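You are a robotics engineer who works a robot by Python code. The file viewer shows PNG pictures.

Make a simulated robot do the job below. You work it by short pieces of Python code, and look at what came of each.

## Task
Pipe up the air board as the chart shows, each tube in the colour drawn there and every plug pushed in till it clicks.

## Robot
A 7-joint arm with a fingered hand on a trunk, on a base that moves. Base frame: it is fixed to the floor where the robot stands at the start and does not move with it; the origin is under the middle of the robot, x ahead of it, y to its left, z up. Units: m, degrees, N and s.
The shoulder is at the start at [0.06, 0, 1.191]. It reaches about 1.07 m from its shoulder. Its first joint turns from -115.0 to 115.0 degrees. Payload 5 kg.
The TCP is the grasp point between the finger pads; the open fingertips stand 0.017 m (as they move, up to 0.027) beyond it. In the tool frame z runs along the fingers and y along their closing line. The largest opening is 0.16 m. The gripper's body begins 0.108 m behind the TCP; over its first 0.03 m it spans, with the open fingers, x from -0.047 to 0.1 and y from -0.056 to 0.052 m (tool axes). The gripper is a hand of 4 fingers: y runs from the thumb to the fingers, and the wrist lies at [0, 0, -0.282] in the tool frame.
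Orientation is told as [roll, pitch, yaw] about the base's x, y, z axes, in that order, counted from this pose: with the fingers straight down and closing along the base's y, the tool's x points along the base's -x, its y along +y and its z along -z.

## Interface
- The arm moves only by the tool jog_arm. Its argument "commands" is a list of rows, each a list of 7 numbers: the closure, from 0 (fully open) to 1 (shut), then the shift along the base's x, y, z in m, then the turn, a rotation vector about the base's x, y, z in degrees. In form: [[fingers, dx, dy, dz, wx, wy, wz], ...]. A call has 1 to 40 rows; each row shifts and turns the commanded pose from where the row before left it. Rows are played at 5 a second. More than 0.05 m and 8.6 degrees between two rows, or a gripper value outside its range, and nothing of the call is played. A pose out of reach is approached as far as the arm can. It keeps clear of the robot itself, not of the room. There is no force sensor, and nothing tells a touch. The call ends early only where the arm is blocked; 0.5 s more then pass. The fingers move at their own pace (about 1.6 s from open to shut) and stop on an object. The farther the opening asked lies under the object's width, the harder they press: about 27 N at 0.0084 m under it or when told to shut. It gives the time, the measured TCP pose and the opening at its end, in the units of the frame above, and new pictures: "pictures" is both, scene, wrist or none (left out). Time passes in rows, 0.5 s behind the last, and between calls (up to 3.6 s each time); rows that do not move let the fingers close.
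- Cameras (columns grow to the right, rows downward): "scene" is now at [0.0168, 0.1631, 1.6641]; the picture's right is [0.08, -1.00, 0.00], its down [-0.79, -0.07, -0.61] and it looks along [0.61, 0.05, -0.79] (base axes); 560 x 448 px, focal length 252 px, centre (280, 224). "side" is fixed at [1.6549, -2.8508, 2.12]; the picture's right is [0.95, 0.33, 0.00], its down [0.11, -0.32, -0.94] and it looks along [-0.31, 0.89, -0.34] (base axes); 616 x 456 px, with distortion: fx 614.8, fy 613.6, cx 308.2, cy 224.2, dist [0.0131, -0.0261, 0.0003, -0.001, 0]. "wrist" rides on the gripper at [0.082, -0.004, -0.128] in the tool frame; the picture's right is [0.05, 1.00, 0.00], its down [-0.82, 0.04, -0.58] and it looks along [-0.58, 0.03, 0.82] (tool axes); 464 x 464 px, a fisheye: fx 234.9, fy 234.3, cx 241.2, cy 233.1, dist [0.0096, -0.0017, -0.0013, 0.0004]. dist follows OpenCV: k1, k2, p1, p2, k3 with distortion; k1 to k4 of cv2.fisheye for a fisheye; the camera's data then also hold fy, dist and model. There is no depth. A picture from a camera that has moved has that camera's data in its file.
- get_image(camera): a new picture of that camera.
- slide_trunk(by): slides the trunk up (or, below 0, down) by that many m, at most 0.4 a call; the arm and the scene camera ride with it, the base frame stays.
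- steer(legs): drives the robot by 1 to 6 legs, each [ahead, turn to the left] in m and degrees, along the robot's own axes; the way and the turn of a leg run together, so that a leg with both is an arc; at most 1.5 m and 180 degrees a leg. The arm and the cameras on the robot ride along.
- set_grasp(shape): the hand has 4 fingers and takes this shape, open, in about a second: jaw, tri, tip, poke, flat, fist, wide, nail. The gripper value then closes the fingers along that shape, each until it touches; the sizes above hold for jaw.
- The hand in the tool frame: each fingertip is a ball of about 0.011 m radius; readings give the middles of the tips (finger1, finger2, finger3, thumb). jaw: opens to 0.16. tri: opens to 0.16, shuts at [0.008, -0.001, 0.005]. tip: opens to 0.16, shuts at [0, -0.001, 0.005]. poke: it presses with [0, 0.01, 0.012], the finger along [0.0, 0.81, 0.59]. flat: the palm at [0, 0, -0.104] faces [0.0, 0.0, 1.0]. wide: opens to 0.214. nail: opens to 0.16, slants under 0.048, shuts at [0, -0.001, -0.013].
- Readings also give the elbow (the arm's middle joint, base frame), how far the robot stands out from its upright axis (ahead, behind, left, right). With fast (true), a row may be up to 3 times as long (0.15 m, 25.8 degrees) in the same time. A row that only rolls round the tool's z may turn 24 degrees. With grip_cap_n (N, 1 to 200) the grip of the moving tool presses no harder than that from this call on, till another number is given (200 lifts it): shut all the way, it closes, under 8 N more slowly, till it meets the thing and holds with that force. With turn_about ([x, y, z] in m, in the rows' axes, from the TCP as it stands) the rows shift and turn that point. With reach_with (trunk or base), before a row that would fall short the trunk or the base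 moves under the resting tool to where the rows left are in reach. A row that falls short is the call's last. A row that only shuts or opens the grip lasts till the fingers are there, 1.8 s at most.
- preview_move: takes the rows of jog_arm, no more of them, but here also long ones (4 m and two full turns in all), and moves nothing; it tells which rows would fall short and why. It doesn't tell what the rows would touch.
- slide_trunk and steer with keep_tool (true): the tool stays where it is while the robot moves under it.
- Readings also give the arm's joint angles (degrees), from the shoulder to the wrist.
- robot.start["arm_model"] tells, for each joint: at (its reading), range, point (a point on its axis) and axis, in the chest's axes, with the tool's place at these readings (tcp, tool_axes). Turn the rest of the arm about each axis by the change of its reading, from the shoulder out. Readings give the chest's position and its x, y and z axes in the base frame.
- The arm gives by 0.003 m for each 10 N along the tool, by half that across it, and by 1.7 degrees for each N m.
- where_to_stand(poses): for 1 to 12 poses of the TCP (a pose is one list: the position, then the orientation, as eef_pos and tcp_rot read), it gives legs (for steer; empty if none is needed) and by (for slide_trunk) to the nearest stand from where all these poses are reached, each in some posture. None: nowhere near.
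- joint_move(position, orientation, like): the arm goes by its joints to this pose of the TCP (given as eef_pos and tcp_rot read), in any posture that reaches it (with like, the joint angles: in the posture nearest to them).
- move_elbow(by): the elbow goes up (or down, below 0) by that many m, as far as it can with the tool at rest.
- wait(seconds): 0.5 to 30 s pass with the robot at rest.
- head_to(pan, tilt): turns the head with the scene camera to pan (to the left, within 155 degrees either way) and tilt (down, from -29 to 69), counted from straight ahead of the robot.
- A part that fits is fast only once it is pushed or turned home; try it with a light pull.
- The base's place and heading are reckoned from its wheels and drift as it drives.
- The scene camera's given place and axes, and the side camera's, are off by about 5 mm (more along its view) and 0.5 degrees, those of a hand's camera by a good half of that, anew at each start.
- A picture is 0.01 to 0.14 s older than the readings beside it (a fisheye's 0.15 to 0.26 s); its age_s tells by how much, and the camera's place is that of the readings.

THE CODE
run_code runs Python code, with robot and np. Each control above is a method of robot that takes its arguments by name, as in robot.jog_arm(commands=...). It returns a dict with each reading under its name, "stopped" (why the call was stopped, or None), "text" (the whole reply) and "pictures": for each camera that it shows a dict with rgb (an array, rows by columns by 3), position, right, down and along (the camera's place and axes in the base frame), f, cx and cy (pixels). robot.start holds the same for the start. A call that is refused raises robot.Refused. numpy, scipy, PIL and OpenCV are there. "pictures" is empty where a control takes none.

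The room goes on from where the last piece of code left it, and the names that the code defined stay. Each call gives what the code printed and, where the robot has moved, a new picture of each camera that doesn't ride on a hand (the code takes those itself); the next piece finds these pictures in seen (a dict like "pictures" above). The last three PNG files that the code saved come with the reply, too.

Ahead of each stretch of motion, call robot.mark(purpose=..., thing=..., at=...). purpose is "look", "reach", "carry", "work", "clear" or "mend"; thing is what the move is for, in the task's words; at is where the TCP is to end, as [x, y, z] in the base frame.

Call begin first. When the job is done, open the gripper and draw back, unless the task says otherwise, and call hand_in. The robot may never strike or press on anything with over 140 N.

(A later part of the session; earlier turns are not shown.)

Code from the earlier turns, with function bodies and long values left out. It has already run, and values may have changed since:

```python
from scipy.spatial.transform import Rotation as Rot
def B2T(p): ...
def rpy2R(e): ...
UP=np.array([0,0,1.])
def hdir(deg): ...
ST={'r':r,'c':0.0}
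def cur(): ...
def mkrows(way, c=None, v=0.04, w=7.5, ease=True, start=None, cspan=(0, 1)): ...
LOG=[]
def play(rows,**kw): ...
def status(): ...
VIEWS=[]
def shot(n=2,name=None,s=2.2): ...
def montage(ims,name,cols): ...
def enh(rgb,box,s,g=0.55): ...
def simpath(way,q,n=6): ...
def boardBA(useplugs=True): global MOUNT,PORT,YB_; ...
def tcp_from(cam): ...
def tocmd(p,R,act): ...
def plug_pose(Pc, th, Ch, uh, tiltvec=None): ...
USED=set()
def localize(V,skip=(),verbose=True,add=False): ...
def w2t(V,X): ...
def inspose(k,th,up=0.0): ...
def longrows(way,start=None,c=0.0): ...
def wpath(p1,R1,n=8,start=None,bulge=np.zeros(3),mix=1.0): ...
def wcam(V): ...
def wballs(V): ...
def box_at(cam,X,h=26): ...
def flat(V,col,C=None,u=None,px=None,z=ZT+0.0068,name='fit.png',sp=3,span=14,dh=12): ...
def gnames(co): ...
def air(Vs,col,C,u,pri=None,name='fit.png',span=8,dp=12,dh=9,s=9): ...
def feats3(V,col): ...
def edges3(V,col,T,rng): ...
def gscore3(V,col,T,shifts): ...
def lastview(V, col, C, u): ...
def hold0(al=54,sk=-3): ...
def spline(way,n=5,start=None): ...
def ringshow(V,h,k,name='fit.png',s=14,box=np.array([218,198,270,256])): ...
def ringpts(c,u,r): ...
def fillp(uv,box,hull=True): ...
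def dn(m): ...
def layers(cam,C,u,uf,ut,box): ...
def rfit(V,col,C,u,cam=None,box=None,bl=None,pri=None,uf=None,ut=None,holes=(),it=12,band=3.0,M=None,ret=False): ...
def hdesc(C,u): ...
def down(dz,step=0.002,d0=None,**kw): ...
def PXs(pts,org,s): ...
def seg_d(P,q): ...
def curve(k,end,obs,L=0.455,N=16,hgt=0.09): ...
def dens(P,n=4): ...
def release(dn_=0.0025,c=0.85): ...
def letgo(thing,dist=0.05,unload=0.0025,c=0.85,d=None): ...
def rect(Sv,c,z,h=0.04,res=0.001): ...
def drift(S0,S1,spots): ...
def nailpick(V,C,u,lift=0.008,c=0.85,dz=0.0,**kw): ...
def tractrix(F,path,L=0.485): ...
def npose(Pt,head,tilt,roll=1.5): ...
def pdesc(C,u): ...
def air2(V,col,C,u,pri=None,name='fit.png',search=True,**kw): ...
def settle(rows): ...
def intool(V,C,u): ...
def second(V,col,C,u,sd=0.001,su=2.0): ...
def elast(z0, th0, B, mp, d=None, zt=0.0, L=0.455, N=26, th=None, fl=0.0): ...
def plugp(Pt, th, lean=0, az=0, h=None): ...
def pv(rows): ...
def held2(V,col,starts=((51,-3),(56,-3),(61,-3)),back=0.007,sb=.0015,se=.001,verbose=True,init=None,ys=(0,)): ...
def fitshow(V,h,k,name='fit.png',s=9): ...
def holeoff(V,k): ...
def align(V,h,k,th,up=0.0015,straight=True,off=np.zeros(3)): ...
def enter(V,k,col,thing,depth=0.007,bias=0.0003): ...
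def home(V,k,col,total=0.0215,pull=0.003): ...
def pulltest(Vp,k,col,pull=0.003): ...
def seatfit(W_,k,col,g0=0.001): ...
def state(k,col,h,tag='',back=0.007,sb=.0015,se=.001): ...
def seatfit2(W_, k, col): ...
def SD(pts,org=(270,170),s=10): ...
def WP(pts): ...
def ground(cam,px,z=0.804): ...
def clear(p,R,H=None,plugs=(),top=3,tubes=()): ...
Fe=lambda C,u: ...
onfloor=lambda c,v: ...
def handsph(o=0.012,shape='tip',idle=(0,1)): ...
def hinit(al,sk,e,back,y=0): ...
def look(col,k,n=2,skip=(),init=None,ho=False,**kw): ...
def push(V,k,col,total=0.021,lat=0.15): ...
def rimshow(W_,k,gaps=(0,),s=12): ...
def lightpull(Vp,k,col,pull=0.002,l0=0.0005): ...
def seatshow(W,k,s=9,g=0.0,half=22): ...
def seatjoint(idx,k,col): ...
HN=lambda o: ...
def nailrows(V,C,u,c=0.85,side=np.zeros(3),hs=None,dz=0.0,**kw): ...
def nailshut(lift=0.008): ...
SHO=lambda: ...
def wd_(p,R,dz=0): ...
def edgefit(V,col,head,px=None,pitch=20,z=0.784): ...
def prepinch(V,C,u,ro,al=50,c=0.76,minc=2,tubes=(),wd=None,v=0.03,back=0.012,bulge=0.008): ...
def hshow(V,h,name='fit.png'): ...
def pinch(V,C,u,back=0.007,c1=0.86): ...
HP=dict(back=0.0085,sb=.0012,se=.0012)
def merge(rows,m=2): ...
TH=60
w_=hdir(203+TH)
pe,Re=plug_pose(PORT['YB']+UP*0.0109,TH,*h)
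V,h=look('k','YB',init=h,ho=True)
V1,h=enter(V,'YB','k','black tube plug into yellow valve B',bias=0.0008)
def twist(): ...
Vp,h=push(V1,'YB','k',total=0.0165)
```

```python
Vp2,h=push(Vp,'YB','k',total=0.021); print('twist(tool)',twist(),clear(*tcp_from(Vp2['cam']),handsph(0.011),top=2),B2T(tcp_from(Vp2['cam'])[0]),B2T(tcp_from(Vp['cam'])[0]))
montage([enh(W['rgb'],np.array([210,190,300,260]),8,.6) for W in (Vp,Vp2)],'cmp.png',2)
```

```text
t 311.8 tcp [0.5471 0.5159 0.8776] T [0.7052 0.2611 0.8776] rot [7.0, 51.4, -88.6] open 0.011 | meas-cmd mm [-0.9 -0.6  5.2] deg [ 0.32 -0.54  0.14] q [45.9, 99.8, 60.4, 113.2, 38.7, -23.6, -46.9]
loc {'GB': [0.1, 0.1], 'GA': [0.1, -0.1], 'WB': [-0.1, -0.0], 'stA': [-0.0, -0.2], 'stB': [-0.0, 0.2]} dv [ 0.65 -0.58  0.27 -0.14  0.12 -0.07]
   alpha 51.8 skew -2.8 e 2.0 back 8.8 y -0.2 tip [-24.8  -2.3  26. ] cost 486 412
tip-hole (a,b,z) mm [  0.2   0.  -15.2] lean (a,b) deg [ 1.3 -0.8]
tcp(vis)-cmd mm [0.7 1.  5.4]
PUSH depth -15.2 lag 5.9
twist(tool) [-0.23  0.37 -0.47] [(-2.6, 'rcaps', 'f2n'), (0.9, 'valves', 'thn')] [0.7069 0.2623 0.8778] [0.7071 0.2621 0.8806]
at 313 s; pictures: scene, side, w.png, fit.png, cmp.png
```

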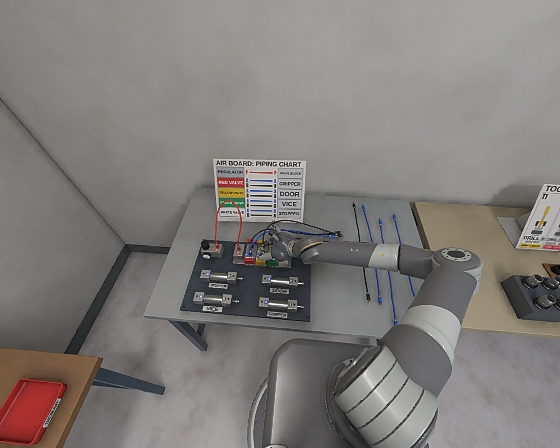

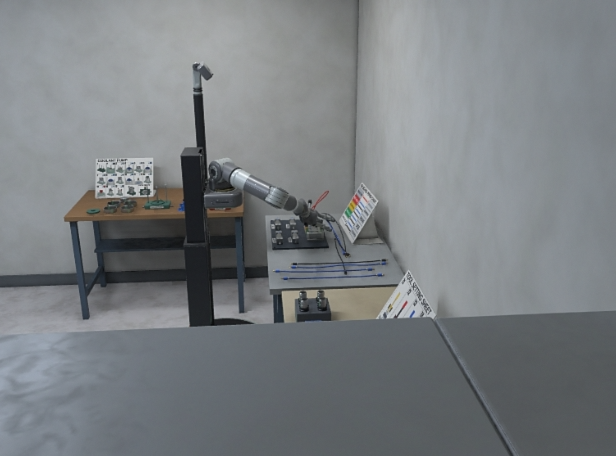

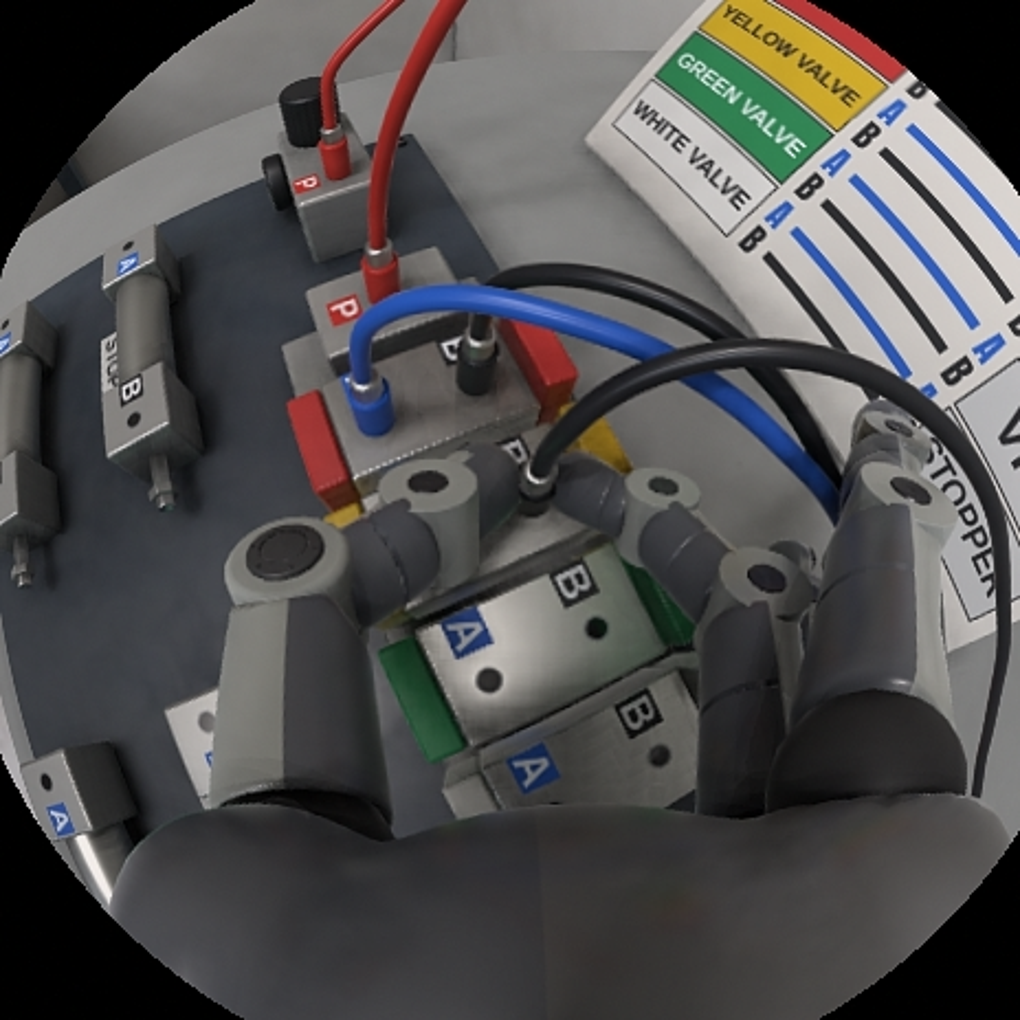

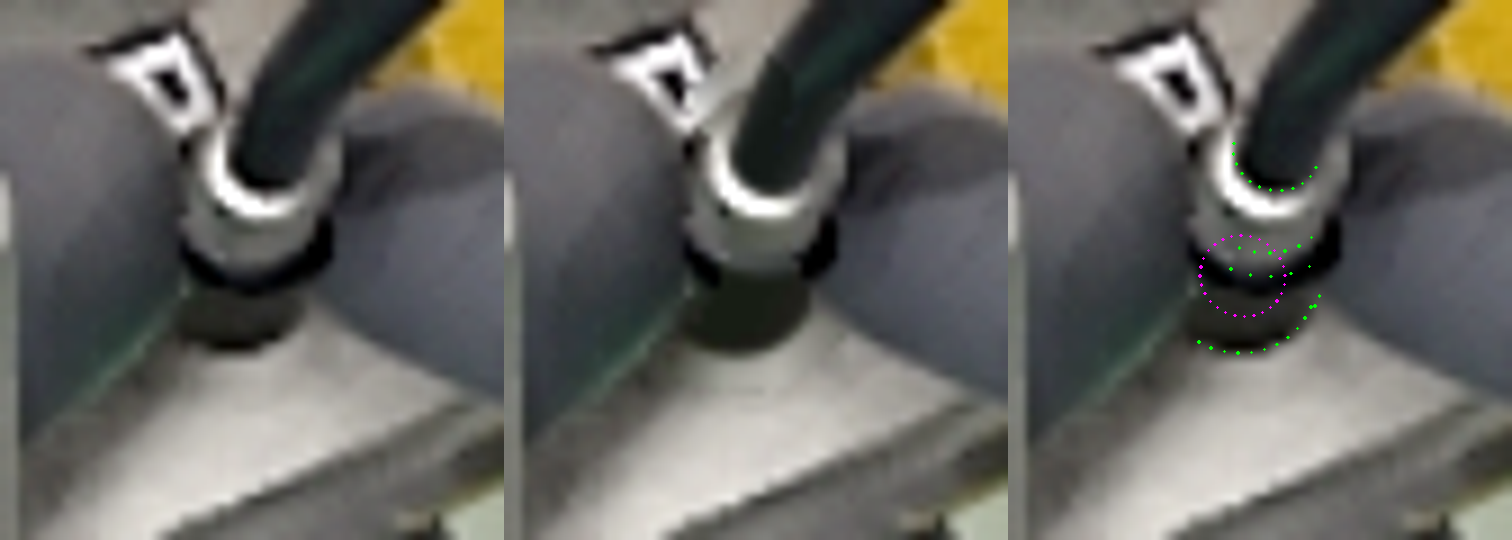

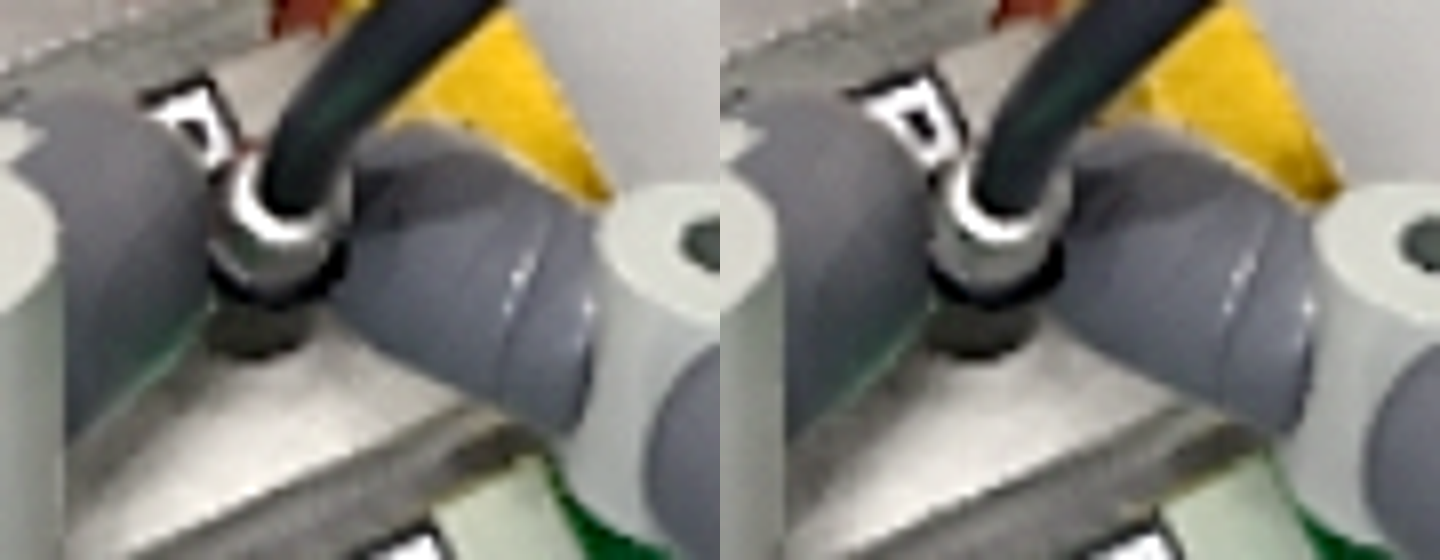

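```python
HP['back']=0.007
Vp3,h=push(Vp2,'YB','k',total=0.0243); print('twist(tool)',twist(),clear(*tcp_from(Vp3['cam']),handsph(0.011),top=2),B2T(tcp_from(Vp3['cam'])[0]))
montage([enh(W['rgb'],np.array([210,190,300,260]),8,.6) for W in (Vp2,Vp3)],'cmp.png',2)
```

```text
t 317.1 tcp [0.5468 0.5179 0.8778] T [0.7057 0.2631 0.8778] rot [7.7, 51.6, -88.1] open 0.0111 | meas-cmd mm [-1.2  1.4  8.7] deg [ 0.54 -0.97  0.09] q [46.1, 100.3, 60.5, 113.2, 38.1, -23.8, -46.9]
loc {'GB': [0.0, 0.0], 'GA': [0.1, -0.1], 'WB': [-0.1, 0.1], 'stA': [-0.1, -0.2], 'stB': [0.0, 0.1]} dv [ 0.52 -0.65 -0.   -0.11  0.09 -0.05]
   alpha 51.3 skew -3.7 e 1.1 back 6.8 y -0.4 tip [-23.5  -2.9  24.3] cost 470 418
tip-hole (a,b,z) mm [ -0.8  -0.  -13.6] lean (a,b) deg [1.2 0.2]
tcp(vis)-cmd mm [0.3 1.  8.1]
PUSH depth -13.6 lag 8.7
twist(tool) [-0.54  0.61 -0.75] [(-2.4, 'rcaps', 'f20'), (0.3, 'valves', 'thn')] [0.7065 0.2624 0.8773]
at 318 s; pictures: scene, side, w.png, fit.png, cmp.png
```

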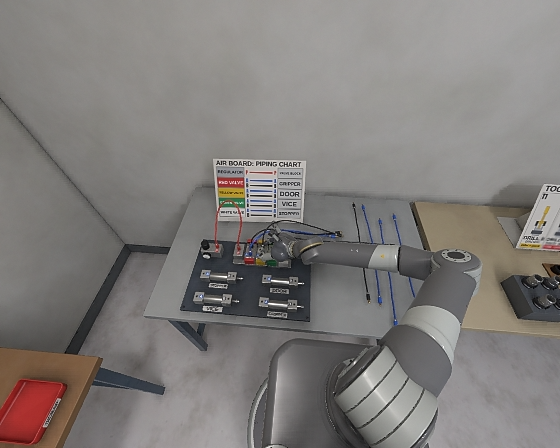

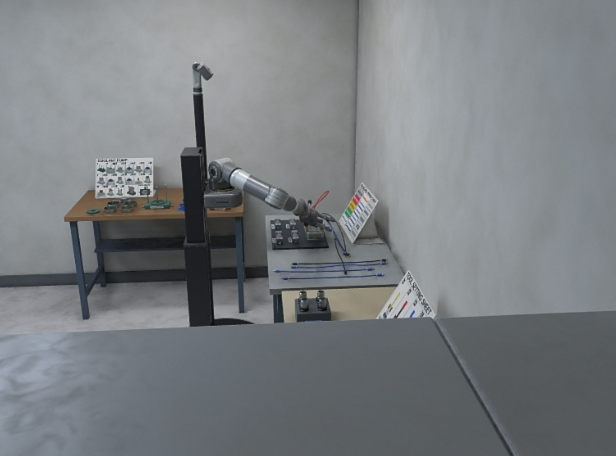

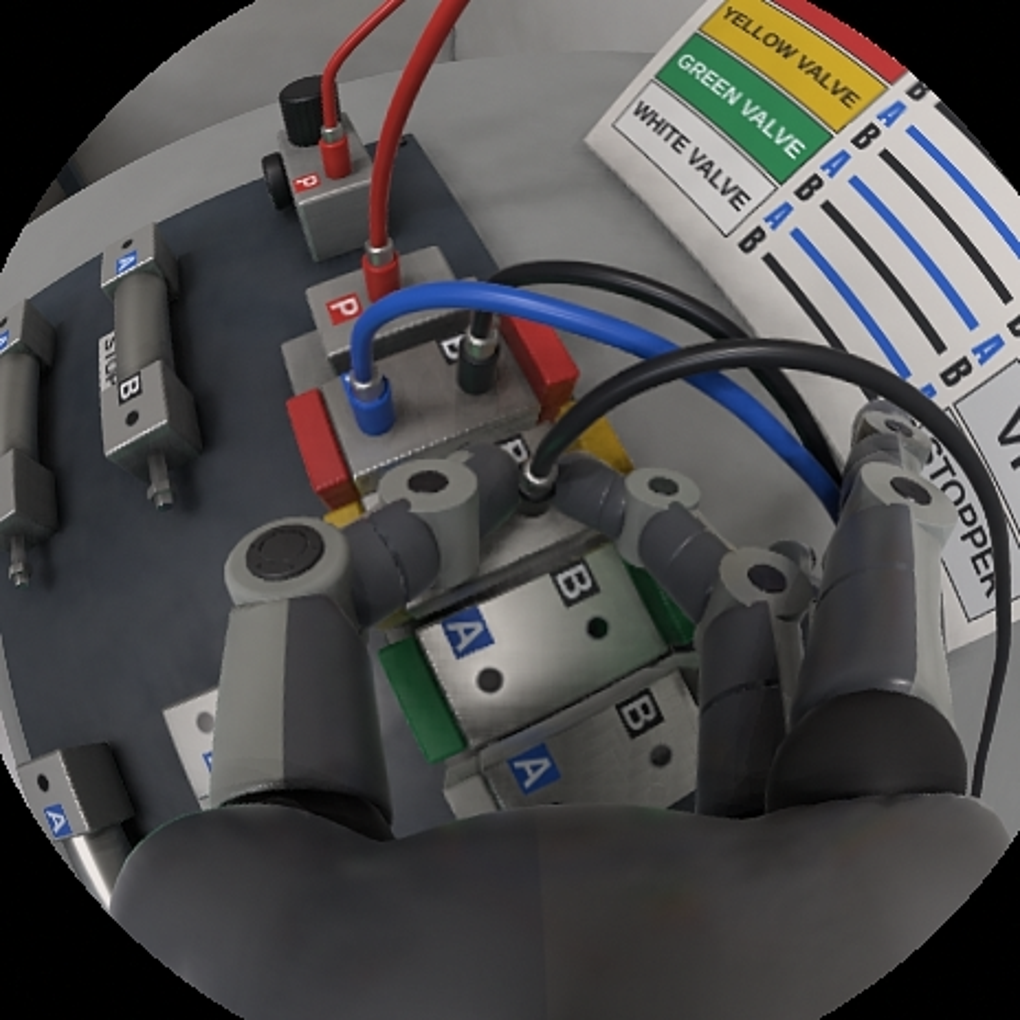

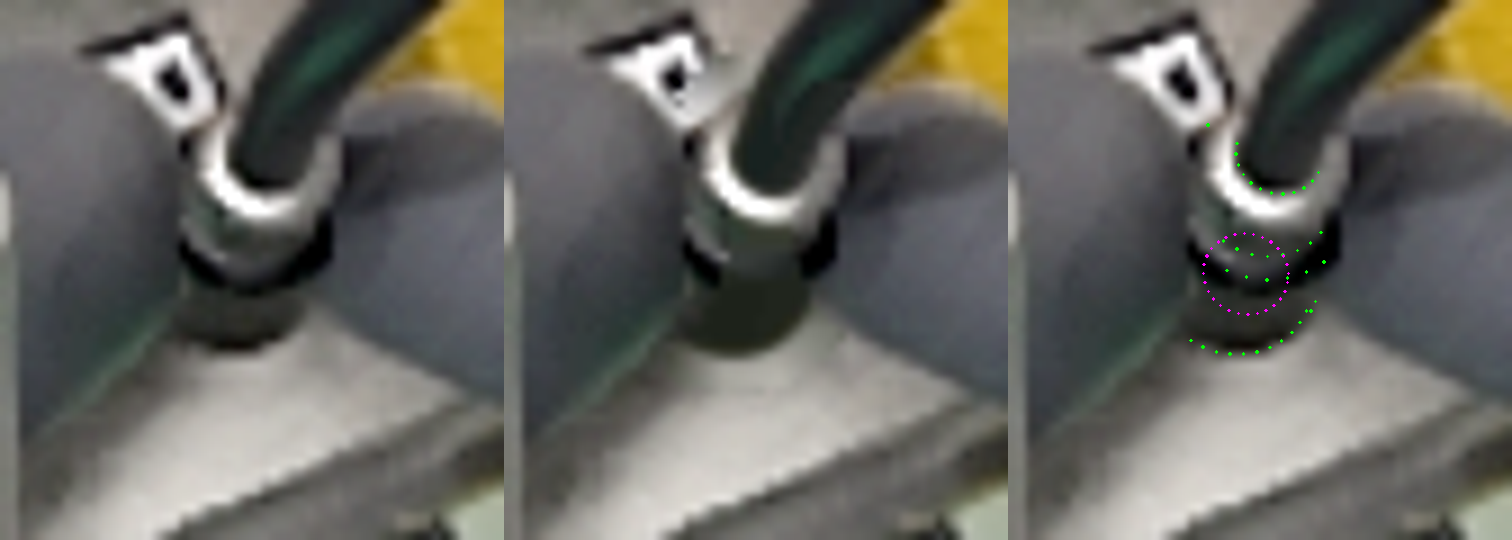

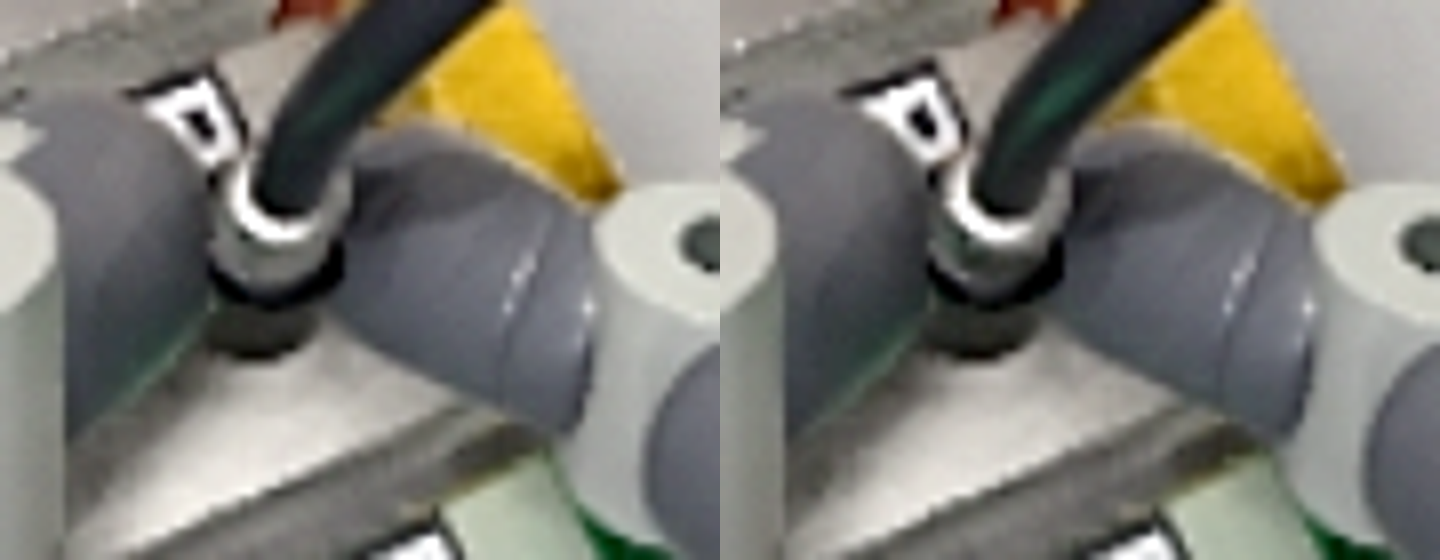

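```python
lag=cur()[0][2]-ST['cmd'][0][2]+0.001
robot.mark(purpose='work',thing='black tube plug into yellow valve B, pressed by its collar',at=[float(x) for x in cur()[0]+UP*0.009])
play(settle([[1,0,0,lag/2,0,0,0],[1,0,0,lag/2,0,0,0],[0.87,0,0,0,0,0,0],[0.87,0,0,0.0045,0,0,0],[0.87,0,0,0.0045,0,0,0]])); status()
Va=shot(3,'w.png'); localize(Va,skip=('YB',)); fa=seatfit2(Va,'YB','k'); seatfit2(Va,'RB','k'); seatfit2(Va,'RA','b')
intool(Va,fa['C'],fa['u']); intool(Va,PORT['YB']+UP*0.01085,-UP)
montage([seatshow(Va,k,s=11) for k in ('YB','RB','RA')],'seat.png',3)
```

```text
t 320.5 tcp [0.5487 0.5154 0.8868] T [0.7065 0.26   0.8868] rot [6.6, 51.1, -88.8] open 0.0216 | meas-cmd mm [ 0.7 -1.1 -1. ] deg [ 0.02 -0.29  0.25] q [45.6, 97.9, 60.7, 114.1, 39.8, -23.8, -45.8]
loc {'GB': [-0.0, 0.1], 'GA': [0.2, -0.0], 'WB': [-0.1, -0.1], 'stA': [0.0, -0.2], 'stB': [-0.1, 0.2]} dv [ 0.55 -1.   -0.54 -0.09  0.13 -0.01]
YB gap -2.1 lean [ 1.9 -0.8] cost 753
RB gap 1.2 lean [ 1.4 -1.1] cost 899
RA gap -0.5 lean [ 1.9 -0.2] cost 743
in tool: alpha 51.5 skew -6.1 | e 1.6 back 16.8 y 1.2
in tool: alpha 51.3 skew -4.0 | e 1.4 back 14.7 y 0.1
at 322 s; pictures: scene, side, w.png, seat.png
```

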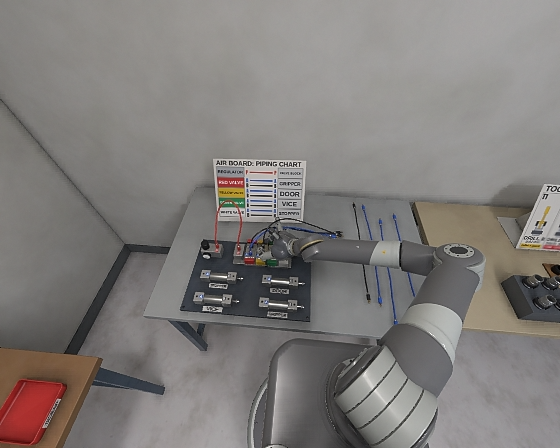

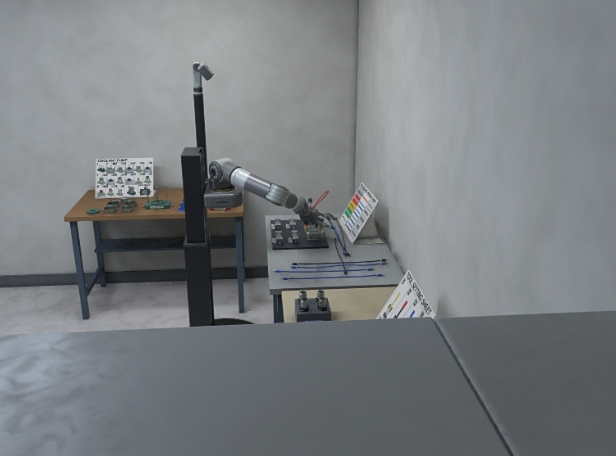

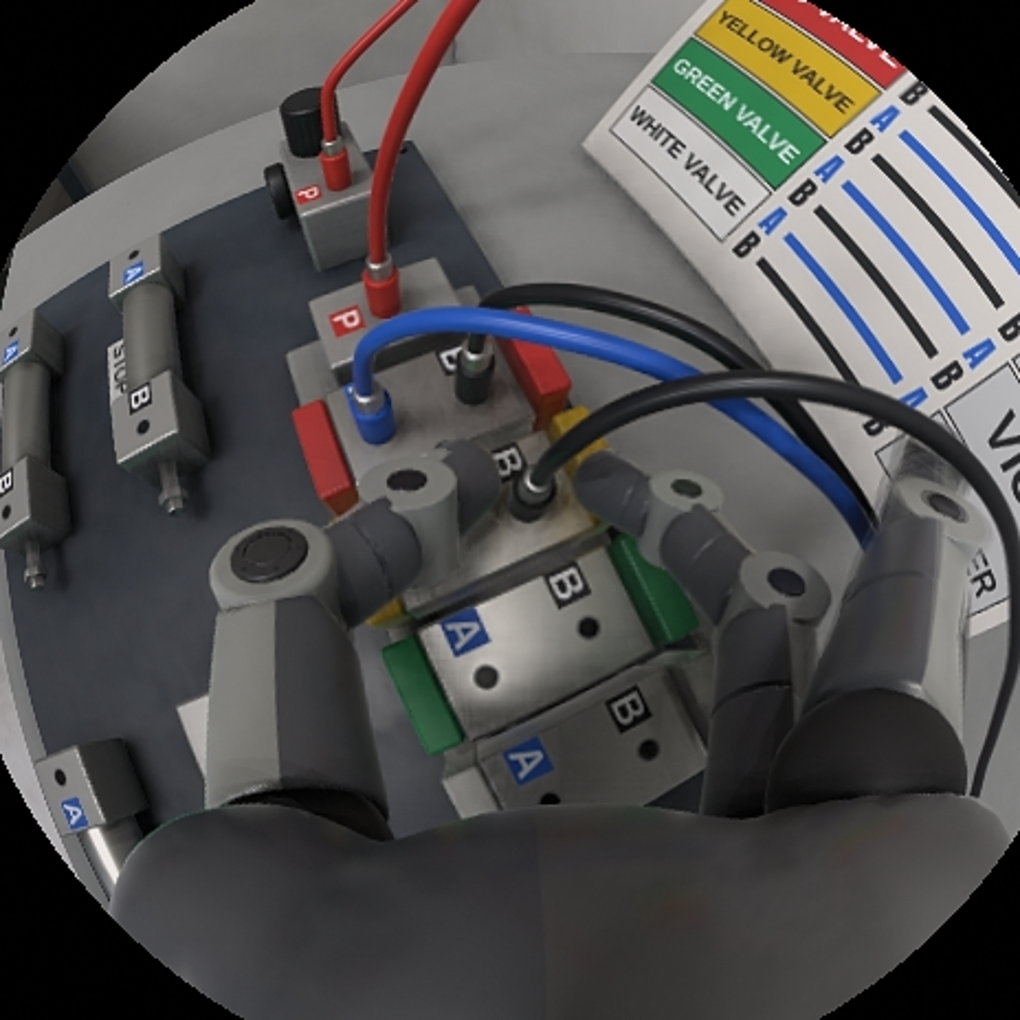

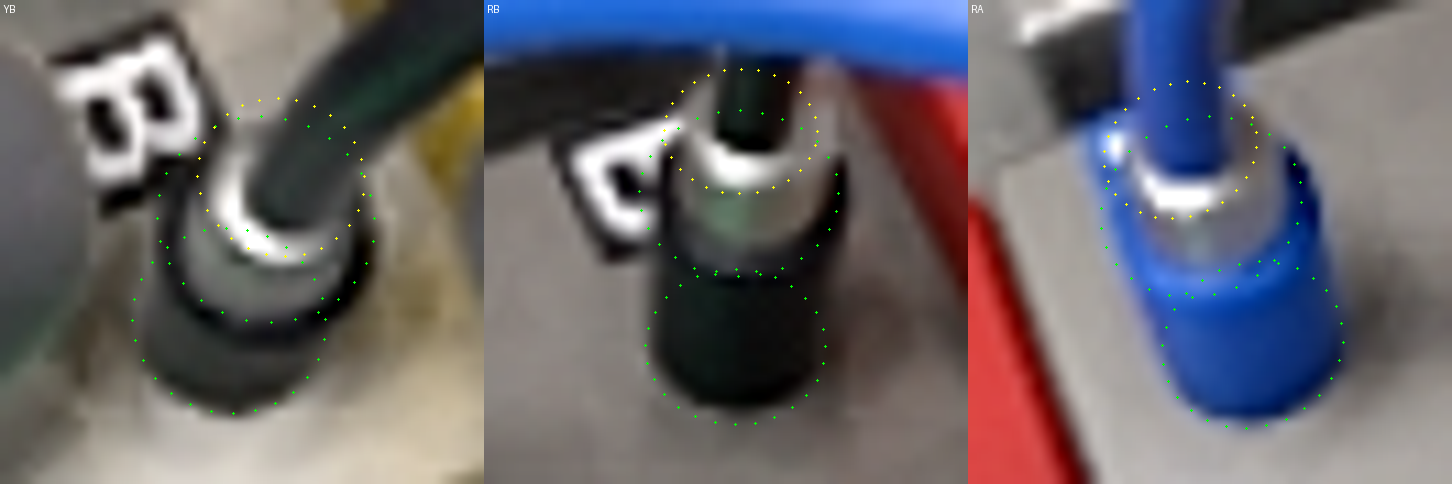

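```python
pinch(Va,PORT['YB']+UP*0.01085,-UP,back=0.0148,c1=0.87)
HP=dict(back=0.0155,sb=.0015,se=.0012)
Vb,h=look('k','YB',init=hinit(51,-4,0,15.5)); z0=cur()[0][2]; print(twist(),B2T(tcp_from(Vb['cam'])[0]))
ST['lag0']=(tcp_from(Vb['cam'])[0]-ST['cmd'][0])[2]; ST['zc']=ST['cmd'][0][2]
Vc,h=push(Vb,'YB','k',total=0.010); print(twist(),B2T(tcp_from(Vc['cam'])[0]),'enc sank',z0-cur()[0][2])
montage([seatshow(W,'YB',s=11) for W in (Va,Vb,Vc)],'seat.png',3)
```

```text
t 327.2 tcp [0.5486 0.5183 0.8883] T [0.7075 0.2627 0.8883] rot [6.6, 51.1, -88.9] open 0.0055 | meas-cmd mm [0.5 0.4 0.4] deg [ 0.02 -0.29  0.15] q [45.4, 97.9, 60.8, 113.9, 39.9, -23.7, -45.7]
pad distance 26.6
loc {'GB': [-0.1, -0.1], 'GA': [0.2, 0.1], 'WB': [-0.1, -0.0], 'stA': [0.0, -0.2], 'stB': [-0.0, 0.2]} dv [ 1.92 -0.65 -0.3  -0.08 -0.02 -0.02]
   alpha 50.4 skew -3.5 e -0.8 back 15.9 y -0.8 tip [-31.4  -3.8  29. ] cost 318 294
tip-hole (a,b,z) mm [ -0.3  -0.1 -12.9] lean (a,b) deg [1.  0.7]
tcp(vis)-cmd mm [ 1.3  0.9 -0.7]
[-0.07  0.05 -0.32] [0.7082 0.2635 0.8872]
t 328.5 tcp [0.5485 0.5193 0.8857] T [0.7078 0.2637 0.8857] rot [6.8, 51.6, -88.6] open 0.0058 | meas-cmd mm [0.4 1.4 7.8] deg [ 0.52 -0.41  0.29] q [45.5, 98.6, 60.7, 113.6, 38.9, -23.3, -45.9]
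loc {'GB': [0.1, -0.1], 'GA': [0.0, 0.1], 'WB': [-0.1, -0.0], 'stA': [-0.0, -0.1], 'stB': [-0.0, 0.1]} dv [ 0.62 -1.12 -0.05 -0.02  0.03  0.02]
   alpha 51.2 skew -3.6 e -0.8 back 15.9 y -0.5 tip [-31.8  -3.6  28.5] cost 228 298
tip-hole (a,b,z) mm [ -0.4  -0.1 -13.8] lean (a,b) deg [0.8 0.4]
tcp(vis)-cmd mm [1.1 1.2 8.4]
PUSH depth -13.8 lag 9.1
[-0.03  0.57 -0.45] [0.7081 0.2638 0.8862] enc sank 0.0025999999999999357
at 329 s; pictures: scene, side, w.png, fit.png, seat.png
```

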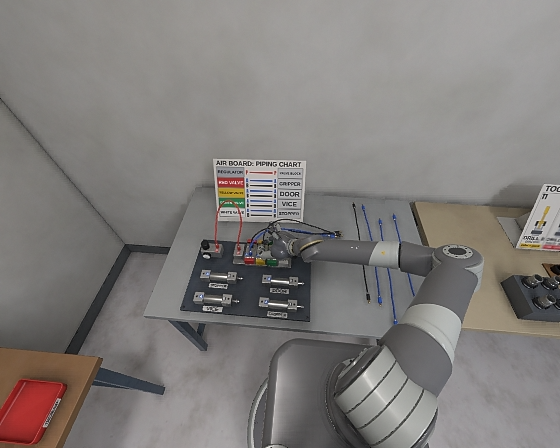

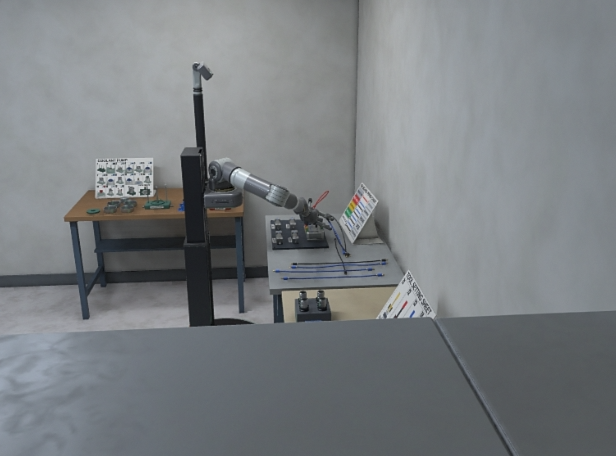

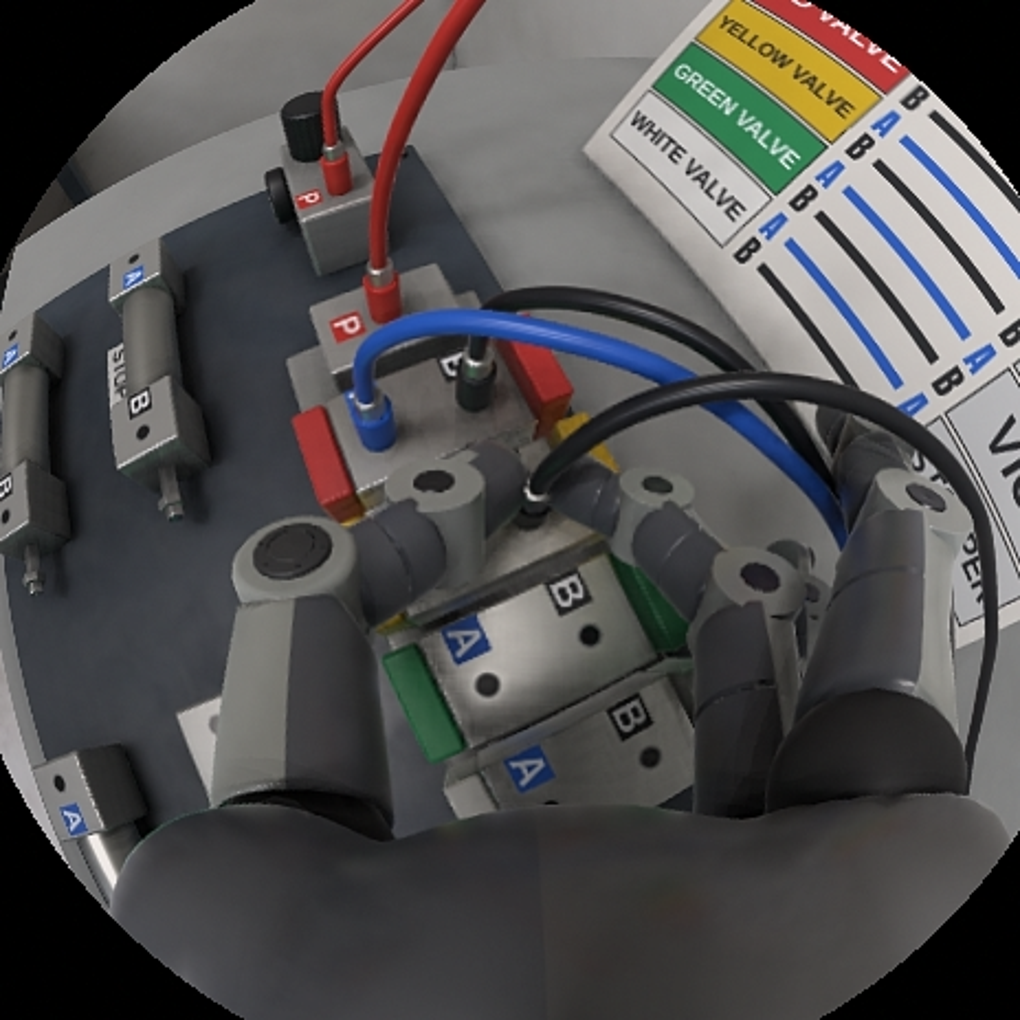

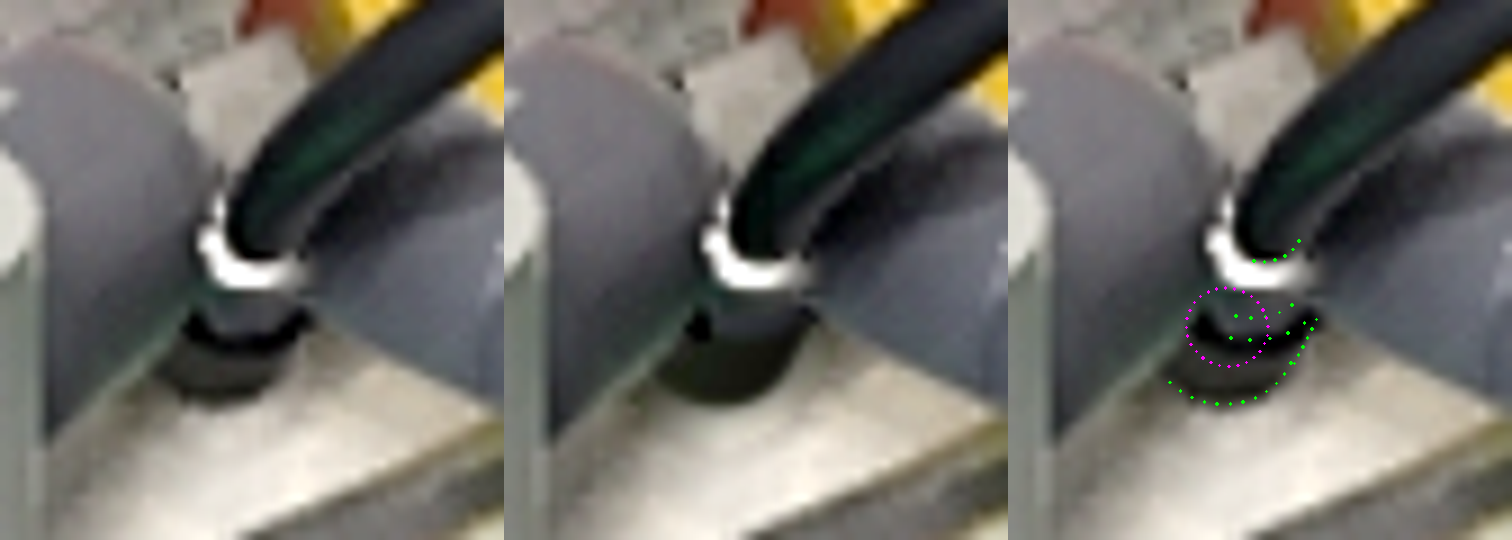

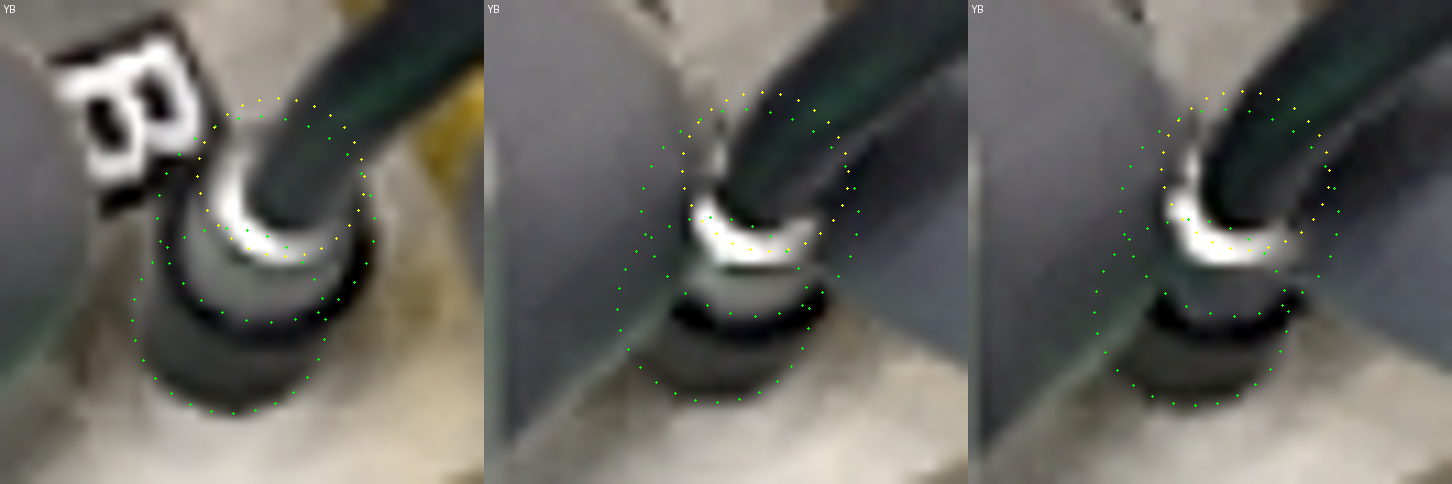

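```python
for nm in ('RB','RA','regP','P','YB'):
    print(nm)
    for t,p,R,e,r_ in LOG:
        T=B2T(np.array(e))
        if np.linalg.norm(T[:2]-B2T(PORT[nm])[:2])<.008 and T[2]<.905:
            Rm=rpy2R(r_); w=-R[:,2]*[1,1,0]; w/=np.linalg.norm(w); F=np.array([w,np.cross(UP,w),UP])
            print('  ',t,'z %.1f'%(T[2]*1e3),'lag',np.round(F@(np.array(e)-p)*1e3,1),'rot',np.round(F@np.degrees(Rot.from_matrix(Rm@R.T).as_rotvec()),2))
for nm,W in (('RB',VIEWS[40]),('YB',Vp3),('YB',Vp2)):
    p_,R_=tcp_from(wcam(W)); print(nm,[np.round(B2T(p_+R_@x)*1e3,1) for x in (W['tips'][1],[-.005,.0175,.0195],[0,.0334,-.0136],W['tips'][3],[-.005,-.0225,.0195])])
```

```text
RB
   77.9 z 896.3 lag [ 0.7 -0.  -0. ] rot [-0.23  0.13  0.01]
   84.7 z 890.9 lag [1.6 0.1 4.6] rot [ 0.09  0.41 -0.08]
   86.3 z 892.4 lag [ 1.4  0.8 -1.4] rot [-0.2   0.03  0.01]
   87.5 z 885.6 lag [ 1.1  0.7 -0.2] rot [-0.2   0.03  0.01]
   88.6 z 882.8 lag [0.2 0.6 3. ] rot [-0.07  0.17  0.06]
   89.2 z 881.1 lag [-0.5  0.1  5.3] rot [-0.02  0.39 -0.11]
   89.9 z 880.7 lag [-0.3 -0.1  8.9] rot [0.42 0.61 0.13]
   90.9 z 881.1 lag [-0.3  0.  -0.2] rot [-0.1   0.06  0.14]
   91.8 z 881.2 lag [ 0.1 -0.1 -4.1] rot [ 0.   -0.12 -0.04]
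   92.7 z 881.2 lag [ 1.4 -0.5 -4.1] rot [ 0.01 -0.12  0.06]
   94.2 z 884.3 lag [ 0.2  0.2 -1. ] rot [0.11 0.11 0.  ]
RA
   121.8 z 898.1 lag [-0.5 -0.  -0.9] rot [-0.13  0.09  0.16]
   124.9 z 892.5 lag [-0.4  0.5 -1.1] rot [ 0.19 -0.15 -0.03]
   126.5 z 886.5 lag [ 0.5 -0.6  0.9] rot [ 0.19 -0.15 -0.03]
   127.8 z 879.6 lag [ 0.4 -0.9  7. ] rot [ 0.03  0.34 -0.27]
   129.3 z 880.1 lag [-0.3 -1.8 -3.5] rot [ 0.25 -0.24 -0.21]
regP
   181.0 z 899.6 lag [-1.  -0.9 -1.6] rot [ 0.19  0.31 -0.34]
   197.0 z 892.9 lag [-1.  -0.2 -2.6] rot [ 0.4   0.   -0.18]
   198.8 z 887.2 lag [ 0.3 -1.   0.9] rot [ 0.4   0.   -0.18]
   200.1 z 880.8 lag [ 1.4 -1.1  9. ] rot [ 0.3   0.6  -0.19]
   201.6 z 881.8 lag [ 0.7 -1.6 -4. ] rot [ 0.33 -0.31 -0.12]
   202.2 z 885.8 lag [ 0.5 -2.  -2. ] rot [ 0.33 -0.31 -0.12]
   203.2 z 896.5 lag [-0.8 -0.6  0.3] rot [ 0.33  0.09 -0.2 ]
   209.3 z 887.1 lag [-0.1 -1.9  2.9] rot [ 0.31  0.19 -0.3 ]
   210.1 z 880.8 lag [-0.1 -0.8  5.6] rot [ 0.34  0.4  -0.29]
   210.8 z 880.6 lag [ 1.5 -0.8  7.4] rot [ 0.25  0.59 -0.3 ]
   211.3 z 880.4 lag [ 3.1 -1.9 10.2] rot [ 0.3   0.6  -0.29]
   212.6 z 883.7 lag [-0.3  0.5 -3. ] rot [ 0.37 -0.2  -0.2 ]
   214.3 z 889.7 lag [-0.3 -0.3 -0.4] rot [ 0.4   0.   -0.28]
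   216.5 z 888.7 lag [-1.  -1.1 -0.4] rot [ 0.21  0.08 -0.14]
   217.2 z 889.2 lag [-0.3 -2.1  4.1] rot [ 0.24  0.28 -0.22]
   217.9 z 887.0 lag [-1.2 -2.9  5.9] rot [ 0.22  0.38 -0.22]
   218.6 z 886.6 lag [-0.5 -3.   9.5] rot [ 0.25  0.59 -0.2 ]
   219.3 z 886.6 lag [-0.2 -2.4  0. ] rot [ 0.2   0.17 -0.14]
   220.9 z 887.9 lag [-1.5 -0.9 -4.7] rot [ 0.2  -0.23 -0.16]
   222.1 z 894.8 lag [-0.3 -1.9 -0.8] rot [ 0.25  0.18 -0.12]
   223.6 z 886.8 lag [-1.5 -2.9  9.2] rot [ 0.11  0.77 -0.24]
   224.3 z 886.4 lag [-0.9 -3.1 14.4] rot [-0.01  1.15 -0.06]
   225.4 z 888.0 lag [-0.6 -1.1 -0.3] rot [ 0.17 -0.03 -0.16]
P
   257.4 z 899.7 lag [ 1.6 -1.   0.5] rot [ 0.16  0.23 -0.2 ]
   258.8 z 893.4 lag [ 1.3 -1.6  2.6] rot [-0.    0.42 -0.34]
   260.1 z 885.8 lag [ 1.8 -0.4  9. ] rot [-0.17  0.71  0.02]
   261.1 z 888.0 lag [ 2.2 -0.4  0.2] rot [ 0.06  0.22 -0.13]
YB
   303.0 z 903.0 lag [-0.7 -0.8 -1.1] rot [-0.09  0.24  0.04]
   304.0 z 894.8 lag [-0.3 -1.  -1.1] rot [ 0.38 -0.13 -0.13]
   305.4 z 887.1 lag [-0.8 -0.2  0.7] rot [ 0.3  -0.04  0.15]
   306.4 z 880.8 lag [-1.6  0.7  3.9] rot [0.37 0.37 0.19]
   311.8 z 877.6 lag [ 0.7 -0.8  5.2] rot [0.49 0.39 0.14]
   317.1 z 877.8 lag [-1.2 -1.4  8.7] rot [0.89 0.65 0.09]
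   320.5 z 886.8 lag [ 1.   0.9 -1. ] rot [0.29 0.06 0.25]
   327.2 z 888.3 lag [-0.4  0.4  0.4] rot [0.29 0.06 0.15]
   328.5 z 885.7 lag [-1.4  0.2  7.8] rot [0.34 0.57 0.29]
RB [array([721.5, 311.4, 878.6]), array([728.8, 318.9, 867.1]), array([730.6, 290.1, 890.4]), array([693.3, 321.7, 876.4]), array([692.5, 334.9, 862.3])]
YB [array([720.6, 260.2, 874.8]), array([728.8, 264.8, 862.8]), array([730.7, 238. , 888.3]), array([693.7, 271.8, 873.4]), array([693.3, 282.9, 859.5])]
YB [array([721. , 260.1, 875.2]), array([729.1, 264.7, 863.1]), array([731.2, 238. , 888.7]), array([694. , 271.8, 874. ]), array([693.5, 282.9, 860.1])]
at 329 s; pictures: none, as the robot has not moved
```

```python
U2=(USED|{'YB'})-{'RB'}
for al in (48,52):
  hh=hinit(al,0,0,16)
  for th in (80,90,100,110,120):
    pe,Re=plug_pose(PORT['RB']+UP*0.0109,th,*hh); print(al,th,clear(pe,Re,handsph(0.008),plugs=U2,top=3),'| open',clear(pe,Re,handsph(0.020),plugs=U2,top=3))
pe,Re=plug_pose(PORT['RB']+UP*0.0109,105,*hinit(50,0,0,16))
print(pv(mkrows([(pe,Re)],v=.01,w=6))); simpath([(pe,Re)],np.array(ST['r']['joint angles']))
```

```text
48 80 [(-6.0, 'plug RA', 'thk1'), (1.5, 'rcaps', 'f2n'), (10.8, 'valves', 'thn')] | open [(-9.3, 'plug RA', 'thk1'), (1.1, 'rcaps', 'f2n'), (10.8, 'valves', 'thn')]
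48 90 [(-0.8, 'plug RA', 'thk1'), (2.2, 'rcaps', 'f2n'), (10.8, 'valves', 'thn')] | open [(-4.6, 'plug RA', 'th0'), (1.1, 'rcaps', 'f2n'), (10.8, 'valves', 'thn')]
48 100 [(2.8, 'plug RA', 'th0'), (3.5, 'rcaps', 'f2n'), (10.8, 'valves', 'thn')] | open [(-2.4, 'plug RA', 'th0'), (1.1, 'rcaps', 'f2n'), (10.8, 'valves', 'thn')]
48 110 [(3.9, 'plug RA', 'th0'), (5.2, 'rcaps', 'f20'), (10.8, 'valves', 'thn')] | open [(-0.5, 'plug RA', 'th0'), (1.2, 'rcaps', 'f2n'), (10.8, 'valves', 'thn')]
48 120 [(4.7, 'plug YB', 'th1'), (4.8, 'plug RA', 'thn'), (5.7, 'rcaps', 'f20')] | open [(-0.8, 'plug RA', 'thn'), (3.1, 'rcaps', 'f2n'), (8.3, 'plug YB', 'th1')]
52 80 [(-5.2, 'plug RA', 'thk1'), (2.0, 'rcaps', 'f2n'), (11.4, 'valves', 'thn')] | open [(-8.1, 'plug RA', 'thk1'), (1.7, 'rcaps', 'f2n'), (11.4, 'valves', 'thn')]
52 90 [(-0.3, 'plug RA', 'th0'), (2.7, 'rcaps', 'f2n'), (11.4, 'valves', 'thn')] | open [(-4.6, 'plug RA', 'th0'), (1.7, 'rcaps', 'f2n'), (11.4, 'valves', 'thn')]
52 100 [(2.8, 'plug RA', 'th0'), (4.0, 'rcaps', 'f2n'), (11.4, 'valves', 'thn')] | open [(-2.4, 'plug RA', 'th0'), (1.7, 'rcaps', 'f2n'), (11.4, 'valves', 'thn')]
52 110 [(3.9, 'plug RA', 'th0'), (5.3, 'rcaps', 'f20'), (11.4, 'valves', 'thn')] | open [(-0.5, 'plug RA', 'th0'), (1.9, 'rcaps', 'f2n'), (11.4, 'valves', 'thn')]
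52 120 [(3.7, 'plug YB', 'th1'), (4.6, 'plug RA', 'thn'), (5.8, 'rcaps', 'f20')] | open [(-1.0, 'plug RA', 'thn'), (3.8, 'rcaps', 'f2n'), (7.3, 'plug YB', 'thk1')]
every row is in reach
[  7.  75.  26.  80.  21.  51. -54.] 0.0001
at 329 s; pictures: scene, side
```

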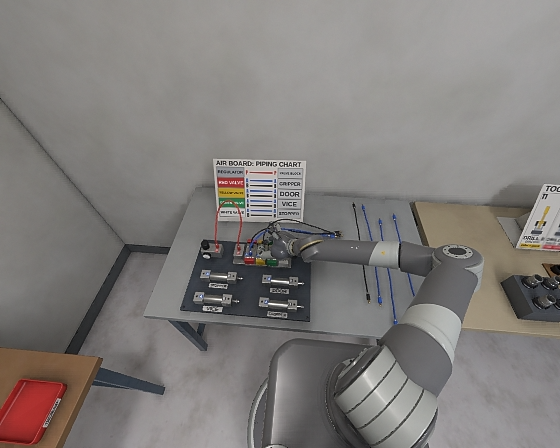

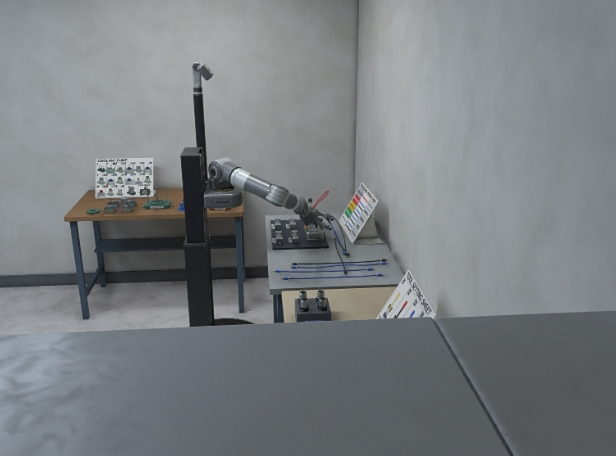

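```python
V2,h=lightpull(Vc,'YB','k',pull=0.0033,l0=0.0)
USED.add('YB')
hh=hinit(50,0,0,16); pY,RY=ST['cmd']; act=tcp_from(V2['cam'])
def at(Pc,th,hh): return tocmd(*plug_pose(Pc,th,*hh),act)
dPB=PORT['RB']-PORT['YB']; C0=PORT['YB']+UP*0.0109
way=[(pY+UP*0.003,RY),at(C0+dPB*0.2+UP*0.006,80,hh),at(C0+dPB*0.55+UP*0.006,101,hh),at(C0+dPB+UP*0.004,108,hh)]
rows=[[0.9,0,0,-0.002,0,0,0]]; ST['cmd']=(pY-UP*0.002,RY); c0=ST['c']; ST['c']=0.9
rows+=settle(mkrows(spline(way),v=0.012,w=7)); ST['cmd']=(pY,RY); ST['c']=c0
pp_,RR=ST['cmd']
for i,row in enumerate(rows):
    pp_=pp_+row[1:4]; RR=Rot.from_rotvec(np.radians(row[4:7])).as_matrix()@RR; print(i,clear(pp_+(act[0]-pY)*[1,1,0],RR,handsph(0.013),plugs=USED,top=3))
print(pv(rows)); ROWS=rows
```

```text
t 329.3 tcp [0.5472 0.5192 0.888 ] T [0.7066 0.2641 0.888 ] rot [6.5, 51.1, -89.0] open 0.0055 | meas-cmd mm [-0.9  1.3 -1. ] deg [ 0.02 -0.23  0.13] q [45.3, 97.8, 60.7, 114.1, 39.5, -23.8, -45.2]
loc {'GB': [0.0, -0.0], 'GA': [0.0, 0.0], 'WB': [-0.1, -0.0], 'stA': [0.0, -0.1], 'stB': [-0.0, 0.2]} dv [ 0.05  0.06  0.22 -0.11  0.1   0.03]
   alpha 50.3 skew -3.0 e -0.8 back 15.9 y -0.8 tip [-31.4  -3.4  29. ] cost 255 311
tip-hole (a,b,z) mm [ -0.2  -0.2 -13. ] lean (a,b) deg [1.4 0.6]
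tcp(vis)-cmd mm [ 1.1  0.9 -2. ]
PULL: enc rise 2.3 enc lag -1.0 | vis rise 0.8 depth -13.0
0 [(-0.4, 'plug YB', 'th0'), (3.2, 'rcaps', 'f2n'), (10.1, 'valves', 'thn')]
1 [(1.4, 'plug YB', 'th0'), (9.0, 'rcaps', 'f2n'), (15.9, 'valves', 'thn')]
2 [(3.4, 'plug YB', 'th0'), (20.5, 'rcaps', 'f2n'), (22.4, 'plug RB', 'thn')]
3 [(3.4, 'plug YB', 'f20'), (20.9, 'rcaps', 'f2n'), (22.3, 'plug RB', 'thn')]
4 [(4.6, 'plug YB', 'f20'), (12.5, 'rcaps', 'f2n'), (21.0, 'plug RB', 'thn')]
5 [(5.0, 'plug YB', 'f20'), (6.2, 'rcaps', 'f2n'), (16.0, 'valves', 'f2n')]
6 [(5.2, 'plug YB', 'th0'), (5.7, 'rcaps', 'f2n'), (15.5, 'valves', 'f2n')]
7 [(8.2, 'plug YB', 'th0'), (8.6, 'rcaps', 'f2n'), (13.3, 'plug RB', 'f2n')]
8 [(5.7, 'plug RB', 'f20'), (8.2, 'plug RA', 'thn'), (9.3, 'rcaps', 'f2n')]
9 [(1.4, 'plug RB', 'f20'), (5.3, 'plug RA', 'th0'), (8.5, 'rcaps', 'f2n')]
10 [(1.6, 'plug RB', 'th0'), (3.3, 'plug RA', 'th0'), (8.0, 'rcaps', 'f2n')]
11 [(1.6, 'plug RB', 'th0'), (3.3, 'plug RA', 'th0'), (8.0, 'rcaps', 'f2n')]
every row is in reach
at 332 s; pictures: scene, side, w.png, fit.png
```

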